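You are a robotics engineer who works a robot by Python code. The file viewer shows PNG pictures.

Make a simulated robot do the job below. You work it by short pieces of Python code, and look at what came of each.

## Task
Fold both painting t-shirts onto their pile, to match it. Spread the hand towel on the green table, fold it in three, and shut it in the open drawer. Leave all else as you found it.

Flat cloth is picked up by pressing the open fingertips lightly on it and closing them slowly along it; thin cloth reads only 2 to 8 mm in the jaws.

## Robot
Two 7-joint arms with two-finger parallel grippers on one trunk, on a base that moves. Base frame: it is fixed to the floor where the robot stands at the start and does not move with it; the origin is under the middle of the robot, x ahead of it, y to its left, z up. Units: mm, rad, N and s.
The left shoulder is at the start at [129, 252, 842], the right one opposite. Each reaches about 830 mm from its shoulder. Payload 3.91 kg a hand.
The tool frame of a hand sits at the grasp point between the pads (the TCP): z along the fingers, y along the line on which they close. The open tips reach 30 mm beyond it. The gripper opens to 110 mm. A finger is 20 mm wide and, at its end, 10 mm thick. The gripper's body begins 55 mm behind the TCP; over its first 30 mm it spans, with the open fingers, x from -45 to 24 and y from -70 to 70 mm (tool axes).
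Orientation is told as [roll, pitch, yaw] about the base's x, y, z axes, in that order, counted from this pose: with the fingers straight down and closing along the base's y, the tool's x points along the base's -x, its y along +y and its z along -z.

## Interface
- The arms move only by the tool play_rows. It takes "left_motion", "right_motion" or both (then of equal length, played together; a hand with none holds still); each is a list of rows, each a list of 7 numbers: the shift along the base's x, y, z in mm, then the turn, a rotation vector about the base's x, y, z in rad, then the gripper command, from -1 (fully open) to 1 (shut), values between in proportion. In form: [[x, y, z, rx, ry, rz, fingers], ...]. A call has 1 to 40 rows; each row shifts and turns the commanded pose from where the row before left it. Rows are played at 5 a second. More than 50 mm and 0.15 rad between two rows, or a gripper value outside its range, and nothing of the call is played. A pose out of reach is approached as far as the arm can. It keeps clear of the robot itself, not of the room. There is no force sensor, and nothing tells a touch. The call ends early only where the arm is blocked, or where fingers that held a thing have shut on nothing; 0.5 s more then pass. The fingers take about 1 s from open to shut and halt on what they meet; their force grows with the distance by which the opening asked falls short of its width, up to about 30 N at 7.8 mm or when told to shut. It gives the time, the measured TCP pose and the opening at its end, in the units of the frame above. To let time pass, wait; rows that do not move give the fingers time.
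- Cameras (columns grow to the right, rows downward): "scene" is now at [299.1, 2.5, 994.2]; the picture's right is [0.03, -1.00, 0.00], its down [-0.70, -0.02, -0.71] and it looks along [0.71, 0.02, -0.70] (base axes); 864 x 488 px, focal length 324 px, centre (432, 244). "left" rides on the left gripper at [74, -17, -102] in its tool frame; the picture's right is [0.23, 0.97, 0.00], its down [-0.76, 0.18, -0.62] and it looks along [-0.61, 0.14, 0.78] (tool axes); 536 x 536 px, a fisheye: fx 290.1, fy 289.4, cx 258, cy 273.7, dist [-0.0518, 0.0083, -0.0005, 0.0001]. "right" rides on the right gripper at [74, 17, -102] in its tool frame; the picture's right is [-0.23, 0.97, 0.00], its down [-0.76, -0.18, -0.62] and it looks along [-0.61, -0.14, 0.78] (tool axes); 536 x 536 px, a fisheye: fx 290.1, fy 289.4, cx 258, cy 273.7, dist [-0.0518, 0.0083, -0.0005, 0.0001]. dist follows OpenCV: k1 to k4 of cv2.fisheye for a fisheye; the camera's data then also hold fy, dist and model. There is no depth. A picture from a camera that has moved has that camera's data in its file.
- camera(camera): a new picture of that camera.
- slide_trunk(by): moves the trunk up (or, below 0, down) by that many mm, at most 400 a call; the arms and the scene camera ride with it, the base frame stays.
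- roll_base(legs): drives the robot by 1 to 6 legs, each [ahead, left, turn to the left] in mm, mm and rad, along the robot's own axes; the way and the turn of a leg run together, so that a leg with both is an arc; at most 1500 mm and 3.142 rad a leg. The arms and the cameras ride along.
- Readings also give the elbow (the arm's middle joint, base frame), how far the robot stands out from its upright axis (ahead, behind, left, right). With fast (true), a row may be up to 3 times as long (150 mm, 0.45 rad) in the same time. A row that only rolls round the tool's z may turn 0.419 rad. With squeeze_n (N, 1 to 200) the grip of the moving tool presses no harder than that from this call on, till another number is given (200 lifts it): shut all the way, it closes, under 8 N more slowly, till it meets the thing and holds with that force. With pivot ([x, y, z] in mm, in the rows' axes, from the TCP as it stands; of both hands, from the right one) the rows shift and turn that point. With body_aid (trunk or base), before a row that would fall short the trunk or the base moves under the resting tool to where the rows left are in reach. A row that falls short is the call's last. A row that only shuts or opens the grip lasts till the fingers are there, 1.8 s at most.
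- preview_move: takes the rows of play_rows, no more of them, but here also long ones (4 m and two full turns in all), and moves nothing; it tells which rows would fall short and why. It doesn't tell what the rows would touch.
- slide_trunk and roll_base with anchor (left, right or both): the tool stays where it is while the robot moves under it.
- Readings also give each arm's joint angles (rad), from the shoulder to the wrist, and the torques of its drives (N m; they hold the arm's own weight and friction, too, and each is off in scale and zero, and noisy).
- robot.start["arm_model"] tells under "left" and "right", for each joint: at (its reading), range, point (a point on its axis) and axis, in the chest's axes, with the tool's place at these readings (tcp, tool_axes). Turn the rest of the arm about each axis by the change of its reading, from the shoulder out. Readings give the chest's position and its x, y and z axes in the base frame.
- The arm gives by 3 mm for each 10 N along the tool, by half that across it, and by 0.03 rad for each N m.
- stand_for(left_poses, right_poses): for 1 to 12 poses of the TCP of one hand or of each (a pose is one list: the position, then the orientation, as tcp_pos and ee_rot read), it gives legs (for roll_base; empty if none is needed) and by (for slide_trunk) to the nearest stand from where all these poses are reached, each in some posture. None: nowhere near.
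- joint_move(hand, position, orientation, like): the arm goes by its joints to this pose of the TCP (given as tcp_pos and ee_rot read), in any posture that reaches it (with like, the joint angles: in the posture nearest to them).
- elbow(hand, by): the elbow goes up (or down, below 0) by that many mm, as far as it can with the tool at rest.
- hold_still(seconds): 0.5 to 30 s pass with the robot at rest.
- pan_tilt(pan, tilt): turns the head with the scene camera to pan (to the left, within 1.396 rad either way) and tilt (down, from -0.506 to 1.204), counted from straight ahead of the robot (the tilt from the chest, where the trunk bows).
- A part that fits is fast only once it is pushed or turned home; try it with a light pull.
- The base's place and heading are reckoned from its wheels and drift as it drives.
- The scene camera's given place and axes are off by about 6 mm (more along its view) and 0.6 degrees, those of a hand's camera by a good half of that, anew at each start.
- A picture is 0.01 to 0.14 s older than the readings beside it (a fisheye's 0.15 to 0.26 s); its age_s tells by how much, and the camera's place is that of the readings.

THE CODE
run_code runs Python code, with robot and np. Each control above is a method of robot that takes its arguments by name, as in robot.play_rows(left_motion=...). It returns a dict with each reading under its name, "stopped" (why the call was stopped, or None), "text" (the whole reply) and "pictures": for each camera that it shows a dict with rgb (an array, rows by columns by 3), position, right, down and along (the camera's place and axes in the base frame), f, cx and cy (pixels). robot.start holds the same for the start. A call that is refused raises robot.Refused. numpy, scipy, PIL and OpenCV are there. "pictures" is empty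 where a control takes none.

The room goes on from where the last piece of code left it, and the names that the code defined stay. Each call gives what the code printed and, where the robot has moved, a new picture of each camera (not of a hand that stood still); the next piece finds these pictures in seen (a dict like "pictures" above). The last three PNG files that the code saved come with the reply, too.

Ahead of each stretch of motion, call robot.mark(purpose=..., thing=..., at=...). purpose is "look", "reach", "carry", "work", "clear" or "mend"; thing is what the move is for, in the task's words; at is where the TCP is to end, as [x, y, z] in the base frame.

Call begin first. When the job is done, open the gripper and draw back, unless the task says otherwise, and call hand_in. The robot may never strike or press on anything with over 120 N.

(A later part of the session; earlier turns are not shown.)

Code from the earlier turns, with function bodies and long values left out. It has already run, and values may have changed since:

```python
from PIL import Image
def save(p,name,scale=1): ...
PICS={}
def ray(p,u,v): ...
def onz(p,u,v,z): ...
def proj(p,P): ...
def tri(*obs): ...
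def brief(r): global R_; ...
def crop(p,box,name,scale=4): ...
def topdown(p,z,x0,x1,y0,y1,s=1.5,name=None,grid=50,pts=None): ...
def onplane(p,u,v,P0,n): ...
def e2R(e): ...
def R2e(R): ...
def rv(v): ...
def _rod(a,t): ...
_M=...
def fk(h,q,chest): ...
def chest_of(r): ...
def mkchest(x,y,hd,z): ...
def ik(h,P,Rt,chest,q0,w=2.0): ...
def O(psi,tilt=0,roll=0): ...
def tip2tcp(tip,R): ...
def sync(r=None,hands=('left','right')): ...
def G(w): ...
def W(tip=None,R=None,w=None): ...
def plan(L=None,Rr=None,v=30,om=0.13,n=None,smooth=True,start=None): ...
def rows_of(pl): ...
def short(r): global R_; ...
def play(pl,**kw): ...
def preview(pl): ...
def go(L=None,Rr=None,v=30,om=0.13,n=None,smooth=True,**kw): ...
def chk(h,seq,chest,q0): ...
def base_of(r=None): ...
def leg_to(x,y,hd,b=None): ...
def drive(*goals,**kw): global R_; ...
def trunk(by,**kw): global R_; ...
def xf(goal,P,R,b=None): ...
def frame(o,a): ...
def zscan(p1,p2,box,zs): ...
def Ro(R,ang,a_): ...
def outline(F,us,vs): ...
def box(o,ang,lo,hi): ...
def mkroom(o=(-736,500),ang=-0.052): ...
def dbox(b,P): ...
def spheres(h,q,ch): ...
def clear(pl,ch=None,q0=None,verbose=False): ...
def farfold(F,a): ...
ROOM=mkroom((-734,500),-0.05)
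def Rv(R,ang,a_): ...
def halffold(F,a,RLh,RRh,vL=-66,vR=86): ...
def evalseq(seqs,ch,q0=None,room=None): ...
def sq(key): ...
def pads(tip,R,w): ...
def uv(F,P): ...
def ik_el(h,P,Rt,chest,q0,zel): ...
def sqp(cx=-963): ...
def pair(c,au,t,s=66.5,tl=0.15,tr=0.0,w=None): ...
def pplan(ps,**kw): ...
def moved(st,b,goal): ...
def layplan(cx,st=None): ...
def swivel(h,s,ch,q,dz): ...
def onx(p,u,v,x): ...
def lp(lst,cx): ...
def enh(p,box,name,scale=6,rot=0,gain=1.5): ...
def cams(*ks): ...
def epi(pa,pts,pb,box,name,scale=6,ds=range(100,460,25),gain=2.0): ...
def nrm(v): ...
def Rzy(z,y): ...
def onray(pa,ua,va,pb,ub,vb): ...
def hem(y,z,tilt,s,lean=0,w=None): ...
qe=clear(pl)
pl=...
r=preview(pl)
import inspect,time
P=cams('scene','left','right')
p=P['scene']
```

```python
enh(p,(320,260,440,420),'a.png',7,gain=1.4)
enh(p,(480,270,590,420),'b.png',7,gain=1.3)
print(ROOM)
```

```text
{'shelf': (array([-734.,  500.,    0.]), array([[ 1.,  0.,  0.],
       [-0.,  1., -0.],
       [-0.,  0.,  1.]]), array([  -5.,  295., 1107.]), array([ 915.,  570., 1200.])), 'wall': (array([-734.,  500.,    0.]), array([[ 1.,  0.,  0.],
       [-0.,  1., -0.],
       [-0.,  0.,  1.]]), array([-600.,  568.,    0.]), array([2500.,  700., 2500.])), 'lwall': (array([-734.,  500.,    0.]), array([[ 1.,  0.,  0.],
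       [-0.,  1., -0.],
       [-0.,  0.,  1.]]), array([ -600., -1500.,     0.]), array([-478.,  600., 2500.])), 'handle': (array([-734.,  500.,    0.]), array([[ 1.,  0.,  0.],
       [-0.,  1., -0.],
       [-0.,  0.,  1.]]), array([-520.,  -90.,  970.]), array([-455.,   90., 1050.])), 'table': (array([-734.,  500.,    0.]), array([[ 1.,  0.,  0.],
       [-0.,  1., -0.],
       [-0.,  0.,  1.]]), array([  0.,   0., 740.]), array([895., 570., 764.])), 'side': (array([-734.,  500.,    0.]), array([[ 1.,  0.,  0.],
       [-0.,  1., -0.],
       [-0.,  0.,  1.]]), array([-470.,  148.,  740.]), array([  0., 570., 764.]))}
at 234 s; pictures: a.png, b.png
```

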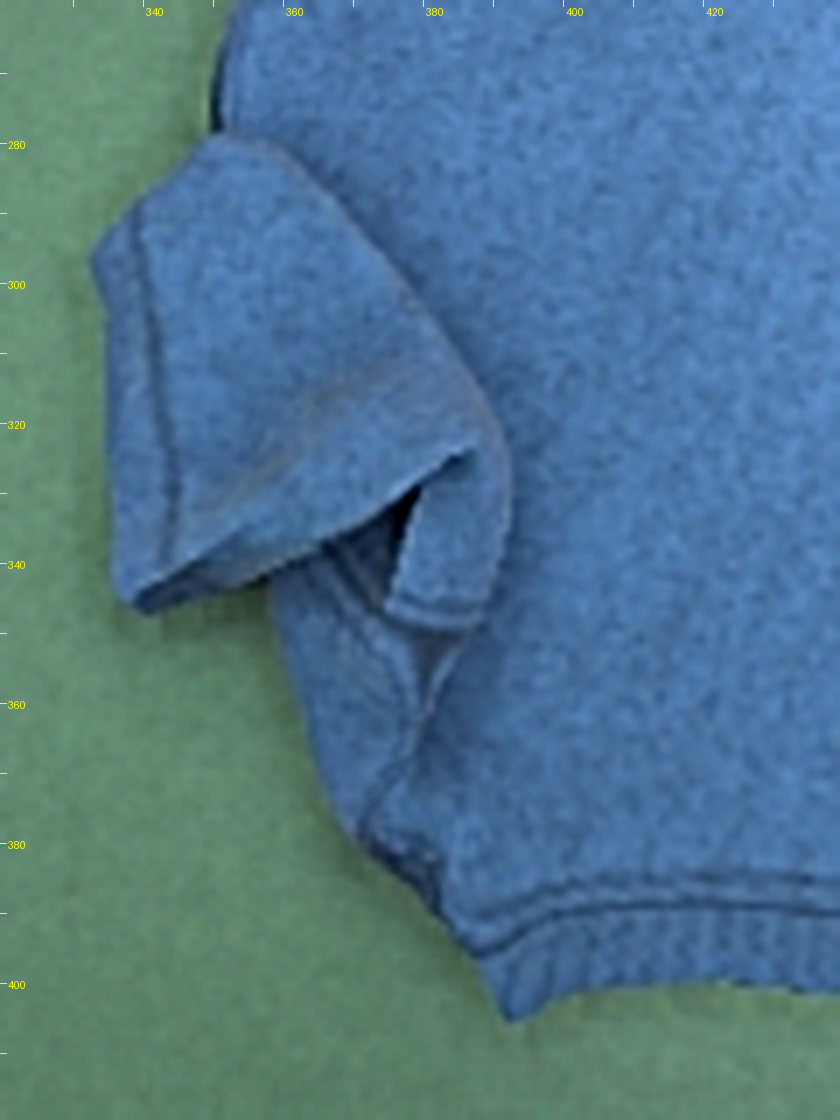

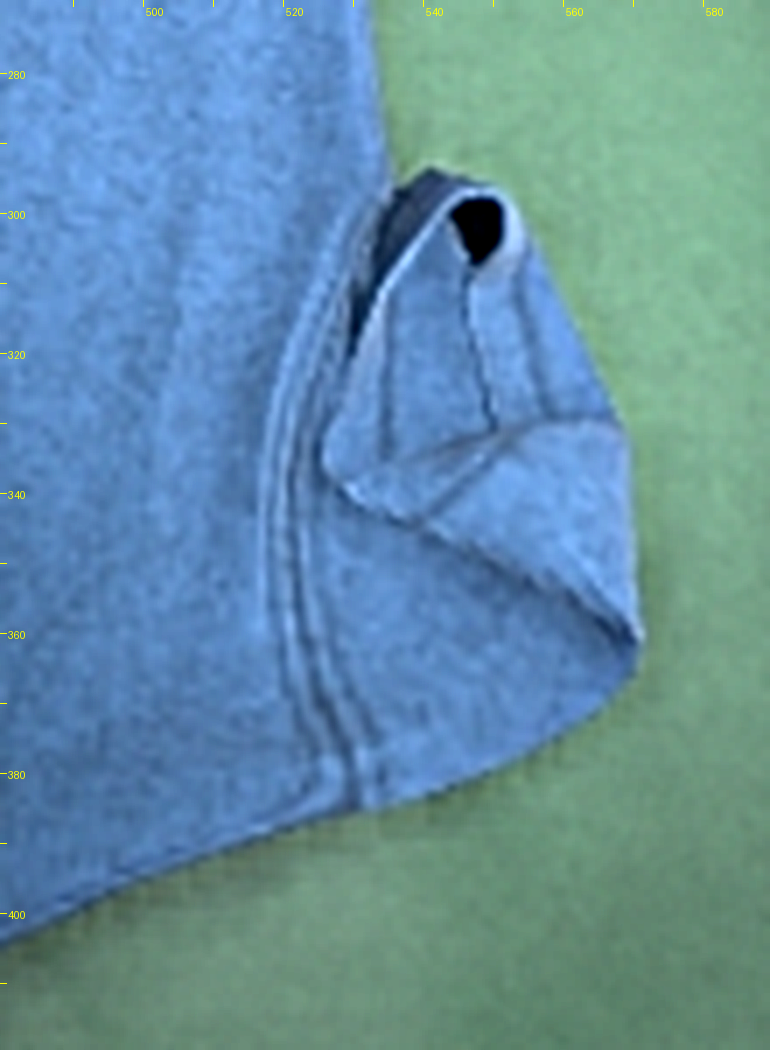

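```python
for k in ['A','B','D','E']:
    v=PICS[k]; print(k, list(v.keys())[:8])
def sc(v): return v['scene'] if 'scene' in v else v
ims=[topdown(sc(PICS[k]),767,-750,-50,430,1050,0.9,None) for k in ['B','D','E']]
Image.fromarray(np.hstack(ims)).save('a.png')
```

```text
A ['scene', 'right', 'left']
B ['scene', 'right', 'left']
D ['scene', 'left', 'right']
E ['scene', 'right', 'left']
at 234 s; pictures: a.png
```

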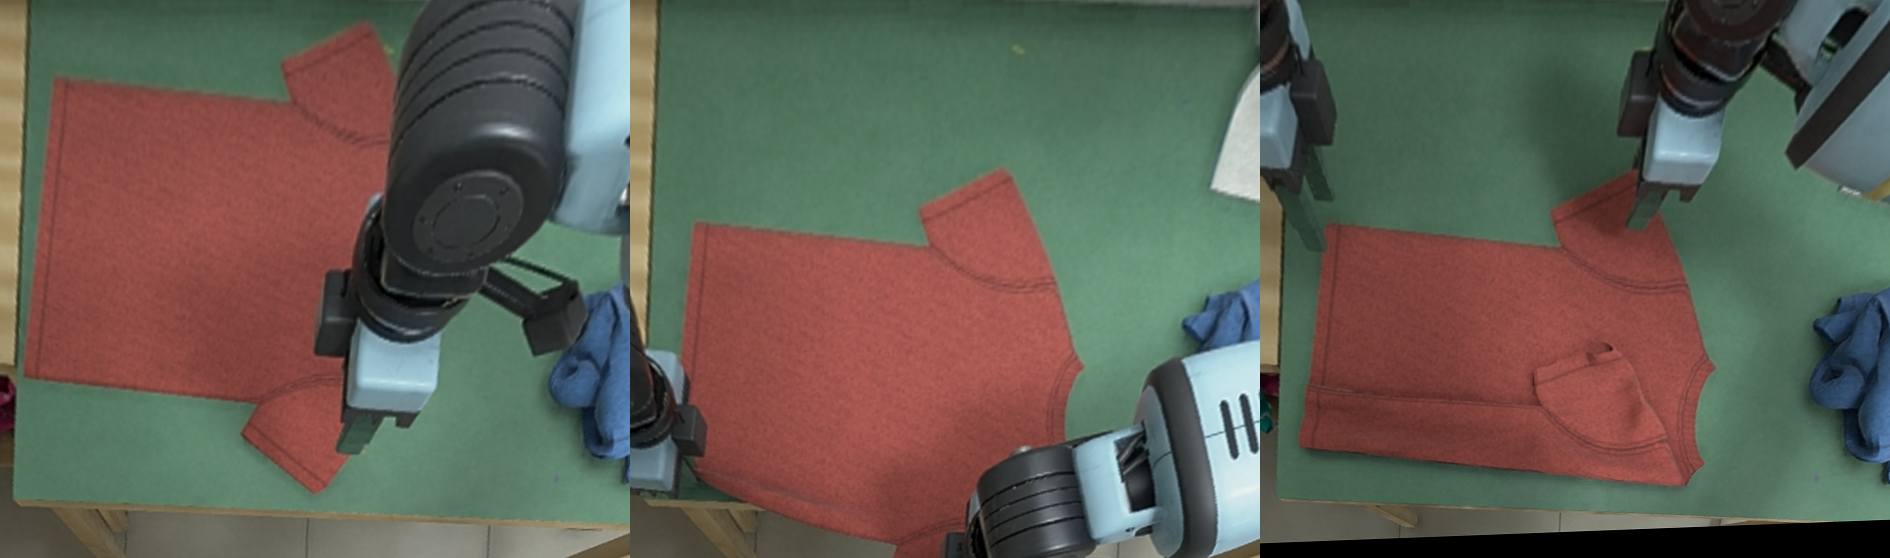

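```python
ab=1.46; G=frame((-408,510),ab)
def sidekeys(sg,psiH,tH,psiS,tS):
    # sg=+1 left side (v>0), -1 right side; returns hem seq, sleeve seq  (tip,R)
    RH=O(ab+psiH,tH);RS=O(ab+psiS,tS)
    hemq=[(G(428,sg*140,763),RH),(G(428,sg*104,803),Ro(RH,sg*0.3,ab)),(G(428,sg*60,786),Ro(RH,sg*0.55,ab)),(G(428,sg*5,782),Ro(RH,sg*0.55,ab))]
    slv=[(G(105,sg*140,767),RS),(G(112,sg*100,880),Ro(RS,sg*0.3,ab)),(G(116,-sg*15,790),Ro(RS,sg*0.5,ab)),(G(116,-sg*75,785),Ro(RS,sg*0.5,ab))]
    return hemq,slv
out=[]
t0=time.time()
for opt in (1,2):
  for bx,hd in ([(-418,1.523),(-350,1.523),(-300,1.8),(-380,1.8),(-250,2.0),(-330,2.0)] if opt==1 else [(-520,1.523),(-600,1.523),(-600,1.2),(-680,1.2),(-700,1.0),(-780,1.0)]):
    for cz in (1107,):
      for tH in (0.2,0.45):
        for psiS,tS in ((0.3,0.0),(0.3,-0.25),(0.3-np.pi,0.1),(0.3+np.pi,0.1)):
            hq,sq_=sidekeys(1,0,tH,psiS,tS)
            seqs={'right':hq,'left':sq_} if opt==1 else {'left':hq,'right':sq_}
            e=evalseq(seqs,mkchest(bx,250,hd,cz))
            out.append((opt,bx,hd,cz,tH,round(psiS,2),tS,e[:4]))
print(time.time()-t0)
for o in sorted(out,key=lambda o:(o[-1][0]>3,-min(o[-1][2],o[-1][3])))[:30]: print(o)
```

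```text
38.97554349899292
(1, -330, 2.0, 1107, 0.45, 0.3, 0.0, (np.float64(53.1), np.float64(0.02), 63, 54))
(2, -700, 1.0, 1107, 0.45, 0.3, 0.0, (np.float64(87.5), np.float64(0.03), 53, 56))
(2, -600, 1.2, 1107, 0.45, 0.3, 0.0, (np.float64(57.5), np.float64(0.02), 59, 50))
(1, -330, 2.0, 1107, 0.2, 0.3, 0.0, (np.float64(53.1), np.float64(0.02), 46, 72))
(1, -330, 2.0, 1107, 0.2, 0.3, -0.25, (np.float64(59.2), np.float64(0.02), 46, 51))
(1, -330, 2.0, 1107, 0.2, -2.84, 0.1, (np.float64(55.3), np.float64(0.02), 46, 71))
(1, -330, 2.0, 1107, 0.2, 3.44, 0.1, (np.float64(55.3), np.float64(0.02), 46, 71))
(1, -300, 1.8, 1107, 0.45, 0.3, 0.0, (np.float64(24.3), np.float64(0.02), 39, 54))
(1, -380, 1.8, 1107, 0.45, 0.3, 0.0, (np.float64(37.2), np.float64(0.02), 63, 38))
(1, -250, 2.0, 1107, 0.2, 0.3, 0.0, (np.float64(36.6), np.float64(0.02), 38, 82))
(1, -250, 2.0, 1107, 0.2, 0.3, -0.25, (np.float64(36.6), np.float64(0.02), 38, 51))
(1, -250, 2.0, 1107, 0.2, -2.84, 0.1, (np.float64(36.6), np.float64(0.02), 38, 74))
(1, -250, 2.0, 1107, 0.2, 3.44, 0.1, (np.float64(36.6), np.float64(0.02), 38, 74))
(1, -300, 1.8, 1107, 0.45, -2.84, 0.1, (np.float64(24.3), np.float64(0.02), 39, 36))
(1, -300, 1.8, 1107, 0.45, 3.44, 0.1, (np.float64(24.3), np.float64(0.02), 39, 36))
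(1, -330, 2.0, 1107, 0.45, -2.84, 0.1, (np.float64(55.3), np.float64(0.02), 63, 35))
(1, -330, 2.0, 1107, 0.45, 3.44, 0.1, (np.float64(55.3), np.float64(0.02), 63, 35))
(1, -300, 1.8, 1107, 0.2, 0.3, 0.0, (np.float64(56.6), np.float64(0.02), 30, 64))
(1, -300, 1.8, 1107, 0.2, 0.3, -0.25, (np.float64(56.6), np.float64(0.02), 30, 32))
(1, -300, 1.8, 1107, 0.2, -2.84, 0.1, (np.float64(56.6), np.float64(0.02), 30, 57))
(1, -300, 1.8, 1107, 0.2, 3.44, 0.1, (np.float64(56.6), np.float64(0.02), 30, 57))
(2, -780, 1.0, 1107, 0.45, 0.3, 0.0, (np.float64(157.6), np.float64(0.02), 35, 27))
(2, -700, 1.0, 1107, 0.45, 0.3, -0.25, (np.float64(87.5), np.float64(0.02), 52, 25))
(1, -380, 1.8, 1107, 0.45, -2.84, 0.1, (np.float64(36.2), np.float64(0.02), 63, 22))
(1, -380, 1.8, 1107, 0.45, 3.44, 0.1, (np.float64(36.2), np.float64(0.02), 63, 22))
(1, -330, 2.0, 1107, 0.45, 0.3, -0.25, (np.float64(59.2), np.float64(0.02), 52, 22))
(2, -600, 1.2, 1107, 0.2, 0.3, 0.0, (np.float64(97.5), np.float64(0.02), 21, 30))
(2, -600, 1.523, 1107, 0.2, 0.3, 0.0, (np.float64(201.6), np.float64(0.02), 21, 19))
(1, -350, 1.523, 1107, 0.2, 0.3, 0.0, (np.float64(107.2), np.float64(0.02), 20, 17))
(1, -350, 1.523, 1107, 0.45, 0.3, 0.0, (np.float64(77.3), np.float64(0.02), 40, 16))
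at 234 s; pictures: none, as the robot has not moved
```

```python
def perpose(h,seq,ch,q0=None):
    q=np.array(R_[h+'_joint angles'] if q0 is None else q0); o=[]
    for tip,R in seq:
        for it in range(3): q,e,er=ik(h,tip2tcp(tip,R),R,ch,q,w=3)
        rg=_M[h]['rng']; m=np.minimum(q-rg[:,0],rg[:,1]-q)
        o.append((round(e+200*er),int(m.argmin())+1,round(float(m.min()),2),round(fk(h,q,ch)[2][3][2])))
    return o
print(_M['left']['rng'].T, _M['right']['rng'].T)
for cz in (1107,1020):
  for bx,hd in [(-418,1.523),(-500,1.523),(-380,1.8),(-300,1.8)]:
    ch=mkchest(bx,255,hd,cz)
    print(cz,bx,hd)
    for psiH,tH in ((0,0.45),(0,0.7),(0.5,0.6),(1.57,0.3),(0.9,0.6)):
        hq,sq_=sidekeys(1,psiH,tH,0.3,0)
        print('   R hem',psiH,tH,perpose('right',hq,ch))
    for psiS,tS in ((0.3,0),(0.3,-0.3),(-1.57,0.2),(-0.8,0.2)):
        hq,sq_=sidekeys(1,0,0,psiS,tS)
        print('   L slv',psiS,tS,perpose('left',sq_,ch))
```

```text
[[-1.2 -0.4 -2.6  0.  -2.9 -2.  -3. ]
 [ 3.   2.6  2.6  2.5  2.9  2.   3. ]] [[-1.2 -0.4 -2.6  0.  -2.9 -2.  -3. ]
 [ 3.   2.6  2.6  2.5  2.9  2.   3. ]]
1107 -418 1.523
   R hem 0 0.45 [(23, 2, 0.02, 1021), (0, 2, 0.36, 1017), (0, 2, 0.61, 980), (0, 2, 0.76, 978)]
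   R hem 0 0.7 [(0, 2, 0.02, 981), (0, 2, 0.36, 942), (0, 2, 0.56, 903), (0, 2, 0.7, 899)]
   R hem 0.5 0.6 [(0, 2, 0.19, 962), (0, 2, 0.44, 923), (0, 2, 0.59, 885), (0, 2, 0.72, 882)]
   R hem 1.57 0.3 [(58, 2, 0.03, 1034), (12, 2, 0.15, 1039), (2, 4, 0.02, 1027), (13, 4, 0.02, 1023)]
   R hem 0.9 0.6 [(0, 2, 0.24, 971), (0, 2, 0.48, 931), (0, 2, 0.57, 888), (0, 2, 0.68, 882)]
   L slv 0.3 0 [(0, 6, 0.02, 878), (0, 6, 0.02, 1056), (0, 6, 0.02, 1015), (0, 6, 0.04, 1015)]
   L slv 0.3 -0.3 [(0, 6, 0.19, 925), (0, 6, 0.02, 1033), (0, 6, 0.04, 1000), (0, 6, 0.05, 1002)]
   L slv -1.57 0.2 [(0, 4, 0.26, 943), (0, 6, 0.02, 1007), (0, 6, 0.03, 977), (0, 6, 0.05, 980)]
   L slv -0.8 0.2 [(0, 4, 0.17, 892), (0, 6, 0.02, 1024), (0, 6, 0.02, 991), (0, 6, 0.04, 992)]
1107 -500 1.523
   R hem 0 0.45 [(0, 2, 0.23, 978), (0, 2, 0.5, 946), (0, 2, 0.67, 909), (0, 2, 0.78, 906)]
   R hem 0 0.7 [(0, 2, 0.29, 923), (0, 2, 0.49, 897), (0, 2, 0.64, 867), (0, 2, 0.76, 866)]
   R hem 0.5 0.6 [(0, 2, 0.4, 926), (0, 2, 0.59, 901), (0, 2, 0.7, 871), (0, 2, 0.8, 871)]
   R hem 1.57 0.3 [(28, 2, 0.14, 1034), (5, 4, 0.02, 1053), (9, 4, 0.02, 1026), (13, 4, 0.02, 1023)]
   R hem 0.9 0.6 [(0, 2, 0.46, 944), (0, 2, 0.64, 918), (0, 2, 0.69, 882), (0, 2, 0.78, 881)]
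   L slv 0.3 0 [(0, 6, 0.02, 879), (0, 6, 0.02, 1057), (1, 2, 0.02, 1015), (63, 2, 0.02, 994)]
   L slv 0.3 -0.3 [(0, 6, 0.03, 879), (0, 6, 0.02, 1032), (0, 2, 0.05, 1011), (52, 2, 0.02, 1009)]
   L slv -1.57 0.2 [(0, 6, 0.37, 916), (0, 6, 0.02, 1009), (0, 6, 0.08, 992), (19, 2, 0.02, 1002)]
   L slv -0.8 0.2 [(0, 6, 0.12, 855), (0, 6, 0.02, 1027), (0, 6, 0.07, 1003), (29, 2, 0.02, 988)]
1107 -380 1.8
   R hem 0 0.45 [(0, 2, 0.33, 968), (0, 2, 0.61, 932), (0, 2, 0.8, 893), (0, 6, 0.86, 891)]
   R hem 0 0.7 [(0, 2, 0.36, 924), (0, 2, 0.58, 894), (0, 2, 0.75, 861), (0, 4, 0.79, 861)]
   R hem 0.5 0.6 [(0, 2, 0.49, 912), (0, 2, 0.68, 883), (0, 2, 0.82, 855), (0, 4, 0.86, 859)]
   R hem 1.57 0.3 [(0, 4, 0.2, 1029), (0, 2, 0.68, 970), (0, 2, 0.83, 925), (0, 6, 0.87, 921)]
   R hem 0.9 0.6 [(0, 2, 0.59, 922), (0, 2, 0.77, 895), (0, 2, 0.88, 864), (0, 2, 0.99, 867)]
   L slv 0.3 0 [(0, 6, 0.02, 879), (0, 6, 0.02, 1056), (0, 6, 0.03, 1017), (37, 6, 0.02, 991)]
   L slv 0.3 -0.3 [(0, 6, 0.06, 911), (0, 6, 0.02, 1051), (0, 6, 0.05, 1016), (34, 2, 0.02, 993)]
   L slv -1.57 0.2 [(0, 6, 0.42, 938), (0, 6, 0.03, 1010), (0, 6, 0.05, 983), (0, 2, 0.04, 986)]
   L slv -0.8 0.2 [(0, 6, 0.29, 894), (0, 6, 0.02, 1014), (0, 6, 0.02, 984), (0, 2, 0.02, 985)]
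1107 -300 1.8
   R hem 0 0.45 [(20, 2, 0.02, 1026), (0, 2, 0.48, 1019), (0, 2, 0.75, 983), (0, 2, 0.91, 982)]
   R hem 0 0.7 [(0, 2, 0.03, 1001), (0, 2, 0.47, 963), (0, 2, 0.69, 924), (0, 2, 0.85, 921)]
   R hem 0.5 0.6 [(0, 2, 0.28, 959), (0, 2, 0.54, 915), (0, 2, 0.71, 875), (0, 2, 0.86, 874)]
   R hem 1.57 0.3 [(42, 2, 0.14, 1033), (18, 4, 0.02, 1052), (47, 4, 0.02, 1023), (67, 4, 0.02, 1019)]
   R hem 0.9 0.6 [(0, 2, 0.37, 956), (0, 2, 0.61, 915), (0, 2, 0.75, 877), (0, 2, 0.89, 876)]
   L slv 0.3 0 [(0, 6, 0.02, 879), (0, 6, 0.02, 1054), (0, 6, 0.02, 1016), (0, 6, 0.02, 1011)]
   L slv 0.3 -0.3 [(0, 6, 0.12, 936), (0, 6, 0.02, 1056), (0, 6, 0.04, 1012), (0, 6, 0.04, 1008)]
   L slv -1.57 0.2 [(0, 6, 0.47, 958), (0, 6, 0.06, 1018), (0, 6, 0.03, 977), (0, 6, 0.03, 974)]
   L slv -0.8 0.2 [(0, 4, 0.36, 928), (0, 6, 0.02, 1006), (0, 6, 0.02, 982), (0, 6, 0.02, 979)]
1020 -418 1.523
   R hem 0 0.45 [(0, 2, 0.03, 950), (0, 2, 0.35, 910), (0, 2, 0.55, 856), (0, 2, 0.68, 847)]
   R hem 0 0.7 [(0, 2, 0.11, 891), (0, 2, 0.33, 856), (0, 2, 0.5, 808), (0, 2, 0.63, 799)]
   R hem 0.5 0.6 [(0, 2, 0.25, 883), (0, 2, 0.44, 847), (0, 2, 0.58, 800), (0, 2, 0.7, 795)]
   R hem 1.57 0.3 [(27, 2, 0.02, 990), (17, 4, 0.02, 1007), (41, 4, 0.02, 980), (53, 4, 0.02, 977)]
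   R hem 0.9 0.6 [(0, 2, 0.32, 893), (0, 2, 0.51, 856), (0, 2, 0.63, 808), (0, 2, 0.74, 803)]
   L slv 0.3 0 [(0, 6, 0.02, 869), (0, 6, 0.02, 1047), (0, 6, 0.02, 1006), (0, 6, 0.02, 1003)]
   L slv 0.3 -0.3 [(0, 6, 0.26, 921), (0, 6, 0.02, 1018), (0, 6, 0.04, 982), (0, 6, 0.04, 982)]
   L slv -1.57 0.2 [(0, 4, 0.12, 890), (0, 6, 0.02, 999), (0, 6, 0.03, 968), (0, 6, 0.05, 970)]
   L slv -0.8 0.2 [(0, 4, 0.03, 848), (0, 6, 0.02, 1019), (0, 6, 0.02, 985), (0, 6, 0.04, 985)]
1020 -500 1.523
   R hem 0 0.45 [(0, 2, 0.29, 898), (0, 6, 0.46, 869), (0, 6, 0.62, 824), (0, 6, 0.61, 818)]
   R hem 0 0.7 [(0, 2, 0.31, 846), (0, 2, 0.46, 821), (0, 2, 0.59, 782), (0, 2, 0.7, 777)]
   R hem 0.5 0.6 [(0, 2, 0.44, 854), (0, 2, 0.59, 828), (0, 2, 0.7, 789), (0, 2, 0.8, 788)]
   R hem 1.57 0.3 [(0, 2, 0.22, 973), (0, 2, 0.52, 930), (0, 6, 0.64, 883), (0, 6, 0.59, 879)]
   R hem 0.9 0.6 [(0, 2, 0.52, 873), (0, 2, 0.67, 846), (0, 2, 0.76, 804), (0, 2, 0.85, 804)]
   L slv 0.3 0 [(0, 6, 0.02, 870), (0, 6, 0.02, 1048), (1, 2, 0.02, 1007), (64, 2, 0.02, 988)]
   L slv 0.3 -0.3 [(0, 6, 0.24, 905), (0, 6, 0.02, 1016), (0, 6, 0.02, 986), (46, 2, 0.02, 989)]
   L slv -1.57 0.2 [(0, 6, 0.23, 869), (0, 6, 0.02, 1000), (0, 6, 0.05, 977), (20, 2, 0.02, 997)]
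   L slv -0.8 0.2 [(0, 6, 0.02, 829), (0, 6, 0.02, 1022), (0, 6, 0.05, 993), (33, 2, 0.02, 991)]
1020 -380 1.8
   R hem 0 0.45 [(0, 6, 0.32, 888), (0, 6, 0.35, 854), (0, 6, 0.54, 805), (0, 6, 0.54, 798)]
   R hem 0 0.7 [(0, 6, 0.34, 845), (0, 6, 0.39, 816), (0, 6, 0.59, 773), (0, 4, 0.59, 768)]
   R hem 0.5 0.6 [(0, 6, 0.5, 841), (0, 6, 0.61, 811), (0, 4, 0.72, 770), (0, 4, 0.65, 770)]
   R hem 1.57 0.3 [(0, 2, 0.5, 940), (0, 6, 0.63, 905), (0, 6, 0.79, 857), (0, 6, 0.76, 854)]
   R hem 0.9 0.6 [(0, 2, 0.63, 852), (0, 2, 0.79, 823), (0, 4, 0.82, 785), (0, 4, 0.76, 788)]
   L slv 0.3 0 [(0, 6, 0.02, 870), (0, 6, 0.02, 1050), (0, 6, 0.03, 1011), (44, 2, 0.02, 982)]
   L slv 0.3 -0.3 [(0, 6, 0.16, 913), (0, 6, 0.02, 1039), (0, 6, 0.05, 1002), (34, 2, 0.02, 983)]
   L slv -1.57 0.2 [(0, 6, 0.27, 885), (0, 6, 0.02, 1001), (0, 6, 0.04, 975), (1, 2, 0.02, 991)]
   L slv -0.8 0.2 [(0, 6, 0.13, 847), (0, 6, 0.02, 1011), (0, 6, 0.03, 983), (11, 2, 0.02, 981)]
1020 -300 1.8
   R hem 0 0.45 [(0, 2, 0.12, 954), (0, 2, 0.47, 909), (0, 6, 0.68, 855), (0, 6, 0.68, 847)]
   R hem 0 0.7 [(0, 2, 0.18, 903), (0, 2, 0.43, 864), (0, 2, 0.62, 814), (0, 6, 0.63, 804)]
   R hem 0.5 0.6 [(0, 2, 0.34, 879), (0, 2, 0.53, 839), (0, 2, 0.69, 790), (0, 4, 0.74, 785)]
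   R hem 1.57 0.3 [(9, 2, 0.12, 990), (49, 4, 0.02, 1012), (88, 4, 0.02, 983), (108, 4, 0.02, 978)]
   R hem 0.9 0.6 [(0, 2, 0.43, 880), (0, 2, 0.62, 840), (0, 2, 0.77, 794), (0, 4, 0.83, 792)]
   L slv 0.3 0 [(0, 6, 0.02, 870), (0, 6, 0.02, 1048), (0, 6, 0.02, 1009), (0, 6, 0.02, 1004)]
   L slv 0.3 -0.3 [(0, 6, 0.14, 920), (0, 6, 0.02, 1045), (0, 6, 0.06, 1006), (0, 6, 0.07, 1001)]
   L slv -1.57 0.2 [(0, 6, 0.31, 899), (0, 6, 0.02, 999), (0, 6, 0.02, 968), (0, 6, 0.03, 966)]
   L slv -0.8 0.2 [(0, 4, 0.21, 877), (0, 6, 0.02, 1004), (0, 6, 0.02, 980), (0, 6, 0.02, 977)]
at 234 s; pictures: none, as the robot has not moved
```

```python
def sidekeys(sg,psiH,tH,psiS,tS,lH=0.45,lS=0.3):
    RH=O(ab+psiH,tH);RS=O(ab+psiS,tS)
    hemq=[(G(428,sg*140,763),RH),(G(428,sg*104,800),Ro(RH,sg*lH*.55,ab)),(G(428,sg*60,786),Ro(RH,sg*lH,ab)),(G(428,sg*10,782),Ro(RH,sg*lH,ab))]
    slv=[(G(112,sg*135,767),RS),(G(112,sg*100,890),Ro(RS,sg*lS*.6,ab)),(G(116,-sg*15,790),Ro(RS,sg*lS,ab)),(G(116,-sg*70,785),Ro(RS,sg*lS,ab))]
    return hemq,slv
for cz in (1107,):
  for bx,hd in [(-520,1.3),(-560,1.3),(-600,1.3),(-560,1.15),(-600,1.15),(-650,1.15),(-600,1.0)]:
    ch=mkchest(bx,260,hd,cz)
    print(cz,bx,hd)
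    for psiH,tH in ((0,0.3),(-0.3,0.3),(-0.6,0.3)):
        hq,sq_=sidekeys(1,psiH,tH,0.3,0)
        print('   L hem',psiH,tH,perpose('left',hq,ch))
    for psiS,tS in ((0.3,0),(0.3,0.25)):
        hq,sq_=sidekeys(1,-0.2,0.3,psiS,tS)
        print('   R slv',psiS,tS,perpose('right',sq_,ch),evalseq({'left':hq,'right':sq_},ch)[:4])
```

```text
1107 -520 1.3
   L hem 0 0.3 [(0, 6, 0.44, 930), (0, 6, 0.28, 969), (0, 2, 0.18, 1007), (23, 2, 0.02, 1033)]
   L hem -0.3 0.3 [(0, 6, 0.52, 936), (0, 6, 0.33, 974), (0, 2, 0.27, 1002), (13, 2, 0.02, 1037)]
   L hem -0.6 0.3 [(0, 6, 0.59, 946), (0, 6, 0.39, 984), (0, 2, 0.32, 1008), (9, 2, 0.04, 1041)]
   R slv 0.3 0 [(0, 6, 0.02, 882), (0, 6, 0.02, 944), (0, 6, 0.29, 889), (0, 6, 0.33, 898)] (np.float64(15.6), np.float64(0.02), 42, 65)
   R slv 0.3 0.25 [(0, 6, 0.02, 838), (0, 6, 0.02, 915), (0, 4, 0.24, 869), (0, 4, 0.22, 886)] (np.float64(15.6), np.float64(0.02), 42, 91)
1107 -560 1.3
   L hem 0 0.3 [(0, 6, 0.47, 942), (0, 6, 0.35, 989), (19, 2, 0.02, 1035), (53, 2, 0.02, 1033)]
   L hem -0.3 0.3 [(0, 6, 0.54, 945), (0, 6, 0.39, 989), (10, 2, 0.03, 1039), (42, 2, 0.02, 1037)]
   L hem -0.6 0.3 [(0, 6, 0.61, 953), (0, 6, 0.44, 996), (6, 2, 0.06, 1043), (37, 2, 0.02, 1041)]
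   R slv 0.3 0 [(0, 6, 0.02, 881), (0, 6, 0.02, 943), (0, 6, 0.31, 897), (0, 6, 0.35, 909)] (np.float64(45.0), np.float64(0.02), 38, 60)
   R slv 0.3 0.25 [(0, 6, 0.02, 837), (0, 6, 0.02, 911), (0, 4, 0.23, 876), (0, 4, 0.23, 897)] (np.float64(45.0), np.float64(0.02), 38, 88)
1107 -600 1.3
   L hem 0 0.3 [(0, 2, 0.48, 960), (0, 2, 0.19, 1021), (49, 2, 0.02, 1036), (85, 2, 0.02, 1034)]
   L hem -0.3 0.3 [(0, 2, 0.54, 958), (0, 2, 0.28, 1013), (38, 2, 0.02, 1039), (73, 2, 0.02, 1037)]
   L hem -0.6 0.3 [(0, 2, 0.58, 964), (0, 2, 0.32, 1016), (33, 2, 0.02, 1043), (67, 2, 0.02, 1041)]
   R slv 0.3 0 [(0, 6, 0.02, 880), (0, 6, 0.02, 943), (0, 6, 0.33, 906), (0, 6, 0.37, 920)] (np.float64(76.6), np.float64(0.02), 33, 49)
   R slv 0.3 0.25 [(0, 6, 0.02, 834), (0, 6, 0.02, 907), (0, 4, 0.23, 882), (0, 4, 0.26, 906)] (np.float64(76.6), np.float64(0.02), 33, 73)
1107 -560 1.15
   L hem 0 0.3 [(0, 6, 0.38, 916), (0, 6, 0.2, 955), (0, 6, 0.26, 988), (13, 2, 0.08, 1033)]
   L hem -0.3 0.3 [(0, 6, 0.47, 925), (0, 6, 0.26, 962), (0, 6, 0.28, 987), (2, 2, 0.1, 1037)]
   L hem -0.6 0.3 [(0, 6, 0.55, 938), (0, 6, 0.33, 973), (0, 6, 0.32, 995), (0, 2, 0.21, 1026)]
   R slv 0.3 0 [(0, 6, 0.02, 883), (0, 6, 0.02, 946), (0, 6, 0.26, 890), (0, 6, 0.29, 897)] (np.float64(5.0), np.float64(0.02), 40, 84)
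   R slv 0.3 0.25 [(0, 6, 0.06, 840), (0, 6, 0.02, 906), (0, 4, 0.37, 856), (0, 4, 0.36, 867)] (np.float64(5.0), np.float64(0.02), 40, 108)
1107 -600 1.15
   L hem 0 0.3 [(0, 6, 0.41, 928), (0, 6, 0.26, 974), (9, 2, 0.1, 1035), (43, 2, 0.04, 1035)]
   L hem -0.3 0.3 [(0, 6, 0.49, 932), (0, 6, 0.31, 976), (0, 2, 0.18, 1026), (32, 2, 0.06, 1038)]
   L hem -0.6 0.3 [(0, 6, 0.56, 942), (0, 6, 0.37, 984), (0, 2, 0.27, 1021), (26, 2, 0.09, 1042)]
   R slv 0.3 0 [(0, 6, 0.02, 882), (0, 6, 0.02, 946), (0, 6, 0.28, 897), (0, 6, 0.3, 905)] (np.float64(35.1), np.float64(0.02), 37, 79)
   R slv 0.3 0.25 [(0, 6, 0.05, 836), (0, 6, 0.02, 903), (0, 4, 0.37, 861), (0, 4, 0.39, 873)] (np.float64(35.1), np.float64(0.02), 37, 107)
1107 -650 1.15
   L hem 0 0.3 [(0, 6, 0.48, 950), (0, 2, 0.3, 1011), (46, 2, 0.05, 1037), (83, 2, 0.02, 1037)]
   L hem -0.3 0.3 [(0, 6, 0.54, 949), (0, 2, 0.38, 1004), (35, 2, 0.07, 1040), (71, 2, 0.02, 1040)]
   L hem -0.6 0.3 [(0, 6, 0.6, 954), (0, 2, 0.44, 1006), (30, 2, 0.1, 1044), (65, 2, 0.05, 1043)]
   R slv 0.3 0 [(0, 6, 0.02, 881), (0, 6, 0.02, 947), (0, 6, 0.28, 906), (0, 6, 0.31, 916)] (np.float64(74.4), np.float64(0.02), 37, 67)
   R slv 0.3 0.25 [(0, 6, 0.06, 836), (0, 6, 0.02, 899), (0, 6, 0.39, 865), (0, 6, 0.43, 878)] (np.float64(74.4), np.float64(0.02), 37, 94)
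1107 -600 1.0
   L hem 0 0.3 [(0, 6, 0.32, 906), (0, 6, 0.13, 943), (0, 6, 0.17, 974), (4, 4, 0.15, 1032)]
   L hem -0.3 0.3 [(0, 6, 0.43, 919), (0, 6, 0.21, 952), (0, 6, 0.21, 976), (0, 2, 0.33, 1009)]
   L hem -0.6 0.3 [(0, 6, 0.53, 935), (0, 6, 0.29, 966), (0, 6, 0.26, 985), (0, 6, 0.37, 1009)]
   R slv 0.3 0 [(0, 6, 0.07, 897), (0, 6, 0.02, 950), (0, 6, 0.24, 895), (0, 6, 0.25, 900)] (np.float64(0.0), np.float64(0.02), 48, 96)
   R slv 0.3 0.25 [(0, 6, 0.12, 853), (0, 6, 0.02, 900), (0, 6, 0.32, 850), (0, 6, 0.35, 857)] (np.float64(0.0), np.float64(0.02), 48, 123)
at 234 s; pictures: none, as the robot has not moved
```

```python
for cz in (1107,):
  for bx,by,hd in [(-418,249,1.523),(-430,249,1.35),(-460,249,1.25),(-490,245,1.25),(-490,245,1.15),(-520,245,1.1)]:
    ch=mkchest(bx,by,hd,cz)
    hq,sq_=sidekeys(1,-0.25,0.25,0.3,0.15)
    print(bx,by,hd,'\n   L hem',perpose('left',hq,ch),'\n   R slv',perpose('right',sq_,ch),evalseq({'left':hq,'right':sq_},ch)[:4])
print('RIGHT FOLD')
for bx,by,hd in [(-490,245,1.15),(-430,245,1.15),(-380,245,1.15),(-380,245,1.3),(-330,245,1.3),(-300,245,1.46),(-260,245,1.46)]:
    ch=mkchest(bx,by,hd,1107)
    hq,sq_=sidekeys(-1,-0.25,0.3,-0.3,0.15,lS=0.2)
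    print(bx,by,hd,'\n   L hem',perpose('left',hq,ch),'\n   R slv',perpose('right',sq_,ch),evalseq({'left':hq,'right':sq_},ch)[:4])
```

```text
-418 249 1.523 
   L hem [(0, 2, 0.58, 972), (0, 2, 0.41, 1006), (3, 2, 0.02, 1038), (28, 2, 0.02, 1036)] 
   R slv [(0, 6, 0.02, 865), (0, 6, 0.02, 936), (0, 4, 0.26, 876), (0, 4, 0.17, 887)] (np.float64(27.6), np.float64(0.02), 34, 17)
-430 249 1.35 
   L hem [(0, 6, 0.51, 947), (0, 6, 0.32, 977), (0, 6, 0.3, 991), (0, 2, 0.25, 1008)] 
   R slv [(0, 2, 0.06, 874), (0, 6, 0.02, 931), (0, 6, 0.29, 861), (0, 4, 0.31, 865)] (np.float64(0.0), np.float64(0.02), 43, 51)
-460 249 1.25 
   L hem [(0, 6, 0.48, 940), (0, 6, 0.27, 969), (0, 6, 0.24, 982), (0, 6, 0.32, 998)] 
   R slv [(0, 2, 0.06, 875), (0, 6, 0.02, 928), (0, 6, 0.29, 859), (0, 6, 0.32, 863)] (np.float64(0.0), np.float64(0.02), 45, 63)
-490 245 1.25 
   L hem [(0, 6, 0.49, 943), (0, 6, 0.3, 977), (0, 6, 0.31, 997), (2, 2, 0.11, 1037)] 
   R slv [(0, 6, 0.06, 867), (0, 6, 0.02, 926), (0, 6, 0.31, 864), (0, 6, 0.34, 869)] (np.float64(2.4), np.float64(0.02), 38, 73)
-490 245 1.15 
   L hem [(0, 6, 0.46, 937), (0, 6, 0.24, 965), (0, 6, 0.21, 978), (0, 6, 0.28, 994)] 
   R slv [(0, 2, 0.05, 881), (0, 6, 0.02, 925), (0, 6, 0.28, 858), (0, 6, 0.3, 860)] (np.float64(0.0), np.float64(0.02), 45, 74)
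-520 245 1.1 
   L hem [(0, 6, 0.45, 935), (0, 6, 0.23, 964), (0, 6, 0.21, 980), (0, 6, 0.3, 1000)] 
   R slv [(0, 2, 0.09, 879), (0, 6, 0.02, 924), (0, 6, 0.28, 860), (0, 6, 0.3, 863)] (np.float64(0.0), np.float64(0.02), 45, 85)
RIGHT FOLD
-490 245 1.15 
   L hem [(1, 2, 0.13, 1033), (57, 4, 0.02, 1060), (93, 4, 0.02, 1046), (111, 4, 0.02, 1042)] 
   R slv [(0, 6, 0.02, 865), (0, 6, 0.02, 1024), (0, 6, 0.11, 983), (0, 2, 0.12, 983)] (np.float64(1.0), np.float64(0.02), 44, 76)
-430 245 1.15 
   L hem [(0, 2, 0.48, 968), (0, 6, 0.61, 942), (0, 6, 0.77, 912), (0, 6, 0.78, 910)] 
   R slv [(0, 6, 0.02, 871), (0, 6, 0.02, 1029), (0, 2, 0.1, 994), (28, 2, 0.02, 977)] (np.float64(27.6), np.float64(0.02), 55, 63)
-380 245 1.15 
   L hem [(0, 6, 0.49, 941), (0, 6, 0.55, 924), (0, 6, 0.72, 899), (0, 6, 0.73, 900)] 
   R slv [(0, 6, 0.02, 876), (0, 6, 0.02, 1032), (22, 2, 0.02, 980), (77, 2, 0.02, 972)] (np.float64(77.4), np.float64(0.02), 55, 60)
-380 245 1.3 
   L hem [(0, 2, 0.38, 975), (0, 2, 0.61, 950), (0, 2, 0.76, 919), (0, 6, 0.77, 916)] 
   R slv [(0, 6, 0.02, 881), (0, 6, 0.02, 1037), (0, 2, 0.11, 1002), (27, 2, 0.02, 985)] (np.float64(27.1), np.float64(0.02), 55, 43)
-330 245 1.3 
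   L hem [(0, 2, 0.52, 949), (0, 6, 0.58, 932), (0, 6, 0.72, 906), (0, 6, 0.72, 906)] 
   R slv [(0, 6, 0.02, 884), (0, 6, 0.02, 1038), (22, 2, 0.02, 988), (78, 2, 0.02, 983)] (np.float64(77.9), np.float64(0.02), 55, 39)
-300 245 1.46 
   L hem [(0, 2, 0.35, 973), (0, 2, 0.56, 953), (0, 2, 0.69, 925), (0, 6, 0.75, 924)] 
   R slv [(0, 6, 0.02, 891), (0, 6, 0.02, 1042), (0, 2, 0.03, 1012), (53, 2, 0.02, 996)] (np.float64(53.0), np.float64(0.02), 55, 12)
-260 245 1.46 
   L hem [(0, 2, 0.46, 956), (0, 6, 0.61, 942), (0, 6, 0.72, 918), (0, 6, 0.71, 919)] 
   R slv [(0, 6, 0.02, 892), (0, 6, 0.02, 1043), (38, 2, 0.02, 998), (94, 2, 0.02, 996)] (np.float64(94.0), np.float64(0.02), 55, 18)
at 234 s; pictures: none, as the robot has not moved
```

```python
def back(tip,R,b_new,b_old=None):
    b0=base_of() if b_old is None else np.array(b_old); b1=np.array(b_new,float)
    Rz=rv([0,0,b0[2]-b1[2]]); t=np.array(tip,float)
    return np.r_[b0[:2],0]+Rz@(t-np.r_[b1[:2],0]),Rz@R
B1=(-475,243,1.2)
RS=O(ab+0.3,0.12); RH=O(ab-0.25,0.25)
tR,RRb=back((-505,628,850),RS,B1); print(tR)
pl=plan([W((-525,945,806),O(0.55,0.25),40),W(G(430,137,795),RH,40)],[W((-330,770,850),O(2.55,0.2),38),W(tR,RRb,34)],v=40,om=0.14)
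qe=clear(pl); preview(pl)
print(evalseq({'left':[(G(430,137,795),RH)],'right':[(np.array((-505,628,850.)),RS),(np.array((-535,620,765.)),RS)]} if 0 else {'right':[(np.array((-505,628,850.)),RS),(np.array((-535,620,765.)),RS)]},mkchest(*B1,1107),q0=qe))
```

```text
[-569.1  604.7  850. ]
left ik err 0.0 end q [1.71, 0.2, -1.06, 0.97, 0.94, -1.45, 0.32] elbow [-690.  648.  988.] {'shelf': (30, 'fore', 0), 'wall': (51, 'body', 3)}
right ik err 0.0 end q [1.59, -0.29, -1.28, 1.64, 0.96, -1.95, 1.14] elbow [-269.  592.  956.] {'shelf': (-7, 'wrist', 3)}
arm-arm (8, 'upper', 'body', 12)
Traceback (most recent call last):
  File "code103", line 9, in <module>
    qe=clear(pl); preview(pl)
                  ~~~~~~~^^^^
  File "code10", line 72, in preview
    rows=rows_of(pl)
  File "code10", line 46, in rows_of
    rr.append([float(x) for x in np.r_[p1-p,Rot.from_matrix(R1@R.T).as_rotvec(),G(w)]]); p,R=p1,R1
                                                                                ~^^^
TypeError: frame.<locals>.<lambda>() missing 2 required positional arguments: 'v' and 'z'
at 234 s; pictures: none, as the robot has not moved
```

```python
Fb=G
def G(w): return float(np.clip(1-2*w/110.,-1,1))
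def sidekeys(sg,psiH,tH,psiS,tS,lH=0.45,lS=0.3):
    RH=O(ab+psiH,tH);RS=O(ab+psiS,tS)
    hemq=[(Fb(428,sg*140,763),RH),(Fb(428,sg*104,800),Ro(RH,sg*lH*.55,ab)),(Fb(428,sg*60,786),Ro(RH,sg*lH,ab)),(Fb(428,sg*10,782),Ro(RH,sg*lH,ab))]
    slv=[(Fb(112,sg*135,767),RS),(Fb(112,sg*100,890),Ro(RS,sg*lS*.6,ab)),(Fb(116,-sg*15,790),Ro(RS,sg*lS,ab)),(Fb(116,-sg*70,785),Ro(RS,sg*lS,ab))]
    return hemq,slv
tR,RRb=back((-455,632,835),RS,B1); print(tR)
pl=plan([W((-530,945,802),O(0.4,0.25),42),W((-515,948,798),O(0.8,0.25),40),W(Fb(430,137,795),RH,40)],[W((-255,800,805),O(2.75,0.3),40),W((-370,680,822),O(2.4,0.2),36),W(tR,RRb,34)],v=40,om=0.14)
qe=clear(pl); preview(pl)
print(evalseq({'right':[(np.array((-455,632,835.)),RS),(np.array((-535,620,765.)),RS)]},mkchest(*B1,1107),q0=qe))
```

```text
[-522.9  624.3  835. ]
left ik err 0.0 end q [1.72, 0.2, -1.06, 0.97, 0.94, -1.45, 0.32] elbow [-690.  648.  989.] {'shelf': (31, 'fore', 0), 'wall': (46, 'body', 3)}
right ik err 0.0 end q [1.54, -0.15, -1.25, 1.75, 0.93, -1.96, 1.08] elbow [-225.  594.  936.] {'shelf': (35, 'fore', 0)}
arm-arm (48, 'elbow', 'body', 13)
preview(14 rows): every row is in reach
(np.float64(0.0), np.float64(0.06), 131, 1000000000, {'right': [array([ 1.5, -0.1, -1.3,  1.8,  1. , -1.9,  1.1]), array([ 1.4, -0.3, -1.4,  1.5,  0.8, -1.8,  1.1])]})
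at 234 s; pictures: scene
```

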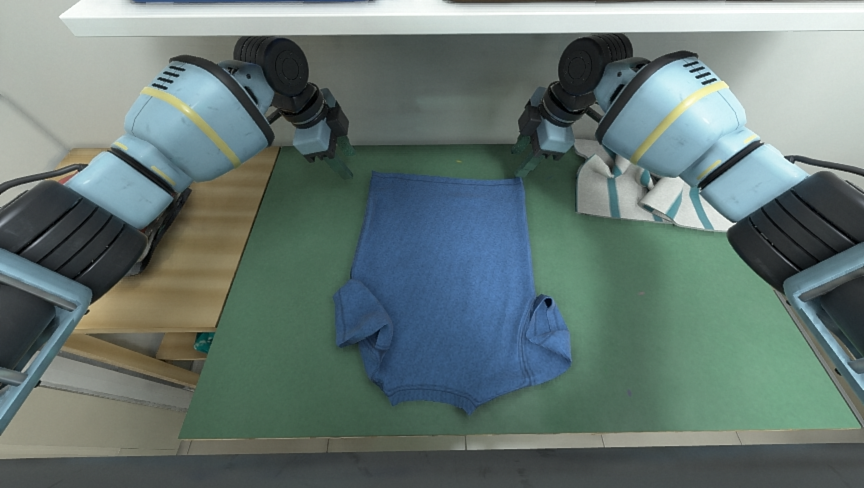

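```python
pl=plan([W((-530,945,802),O(0.4,0.25),42),W((-515,948,798),O(0.8,0.25),40),W(Fb(430,137,795),RH,40)],[W((-255,800,805),O(2.65,0.3),40),W((-370,680,822),O(2.2,0.2),36),W((-518,618,832),RS,34)],v=40,om=0.14)
qe=clear(pl); preview(pl)
PICS['b0']=P
robot.mark(purpose='reach',thing='blue painting t-shirt: left hem corner and left sleeve',at=[-530,620,800])
r=play(pl)
PICS['b1']=cams()
r=drive(B1,anchor='both')
PICS['b2']=cams()
```

```text
left ik err 0.0 end q [1.72, 0.2, -1.06, 0.97, 0.94, -1.45, 0.32] elbow [-690.  648.  989.] {'shelf': (31, 'fore', 0), 'wall': (46, 'body', 3)}
right ik err 0.0 end q [1.54, -0.15, -1.27, 1.76, 0.93, -1.99, 1.43] elbow [-227.  594.  936.] {'shelf': (35, 'fore', 0)}
arm-arm (45, 'elbow', 'body', 13)
preview(14 rows): every row is in reach
t=237.4
  left tip [-496.5  952.7  795.1] open 41.2 err [0.  0.1 0.1] rot 0.004 elbow [-689.  647.  986.] q [1.71, 0.2, -1.04, 0.97, 0.93, -1.46, 0.31]
  right tip [-518.2  617.1  832.1] open 34.6 err [-0.2 -1.   0.1] rot 0.004 elbow [-211.  625. 1001.] q [1.79, -0.1, -1.46, 1.76, 1.17, -1.76, 1.57] 
  base [-418.5, 249.0, 1.523] chest [-413.3, 303.7, 1106.8] left joints allow a turn about the tool's z of: [3.316, -2.793] right joints allow a turn about the tool's z of: [1.571, -4.538]
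t=240.8
  left tip [-497.3  951.7  795.7] open 41.2 err [-0.8 -0.9  0.6] rot 0.005 elbow [-750.  702.  970.] q [1.58, 0.62, -0.97, 1.37, 0.96, -1.53, 0.58]
  right tip [-519.6  616.6  832.6] open 34.6 err [-1.6 -1.4  0.6] rot 0.002 elbow [-213.  540. 1008.] q [1.8, -0.27, -1.5, 1.64, 1.18, -1.71, 1.29] 
  base [-477.4, 241.6, 1.195] chest [-454.8, 292.8, 1107.1]
at 241 s; pictures: scene, right, left
```

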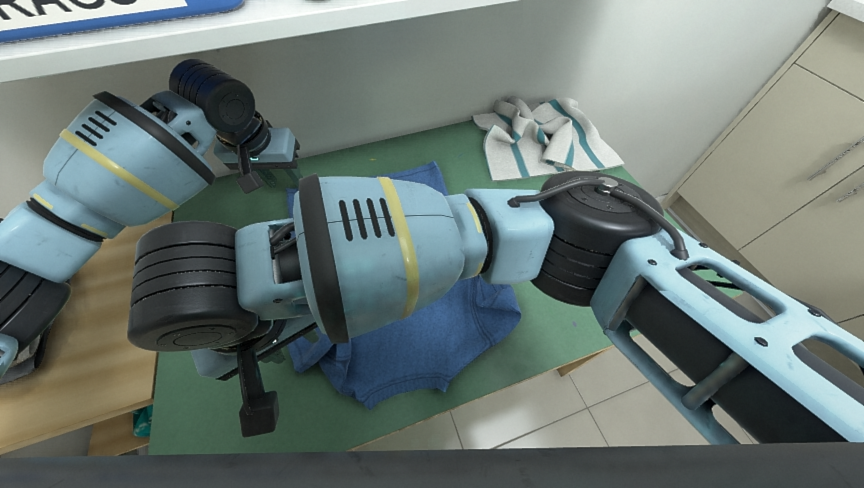

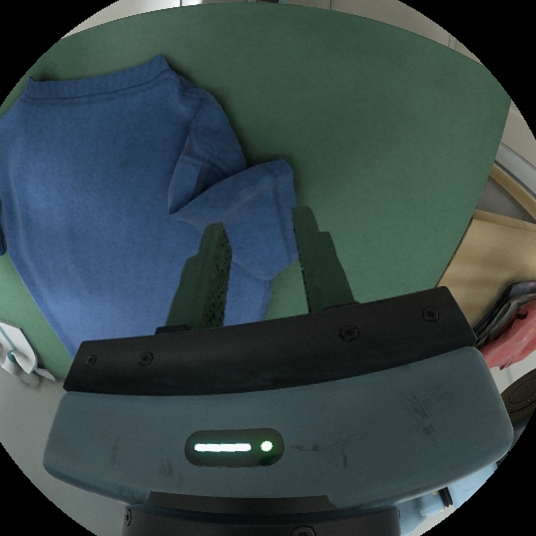

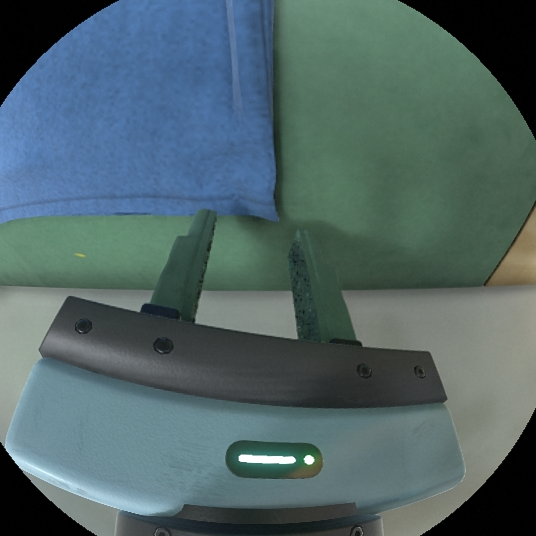

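```python
b2=PICS['b2']; b0=PICS['b0']; b1=PICS['b1']
enh(b2['right'],(140,40,330,300),'a.png',4,gain=1.7)
enh(b2['left'],(170,100,330,280),'b.png',5,gain=1.3)
print('cuff top',tri((b1['right'],291,163),(b0['scene'],337.5,346)))
print('cuff top b2',tri((b2['right'],291,163),(b0['scene'],337.5,346)))
print('cuff low',tri((b2['right'],297,260),(b0['scene'],332.5,296)))
print('hem corner',tri((b2['left'],279,221),(b0['left'],272,227)),tri((b2['left'],279,221),(b0['scene'],373.5,171)),onz(b2['left'],279,221,768))
topdown(b2['right'],772,-620,-380,480,760,3.5,'c.png',grid=20)
```

```text
cuff top (array([-538.7,  599.2,  780.7]), [3.2929478127239937, 3.2929478127240146])
cuff top b2 (array([-541.2,  602.1,  771.9]), [3.4579744117120343, 3.457974411712122])
cuff low (array([-545. ,  663.3,  807.3]), [0.09444298169677079, 0.09444298169653216])
hem corner (array([-507.6,  963.2,  772.1]), [2.9239510161871434, 2.92395101618718]) (array([-506.3,  969.6,  767.4]), [1.1818270568051144, 1.1818270568052107]) [-505.8  970.5  768. ]
at 241 s; pictures: a.png, b.png, c.png
```

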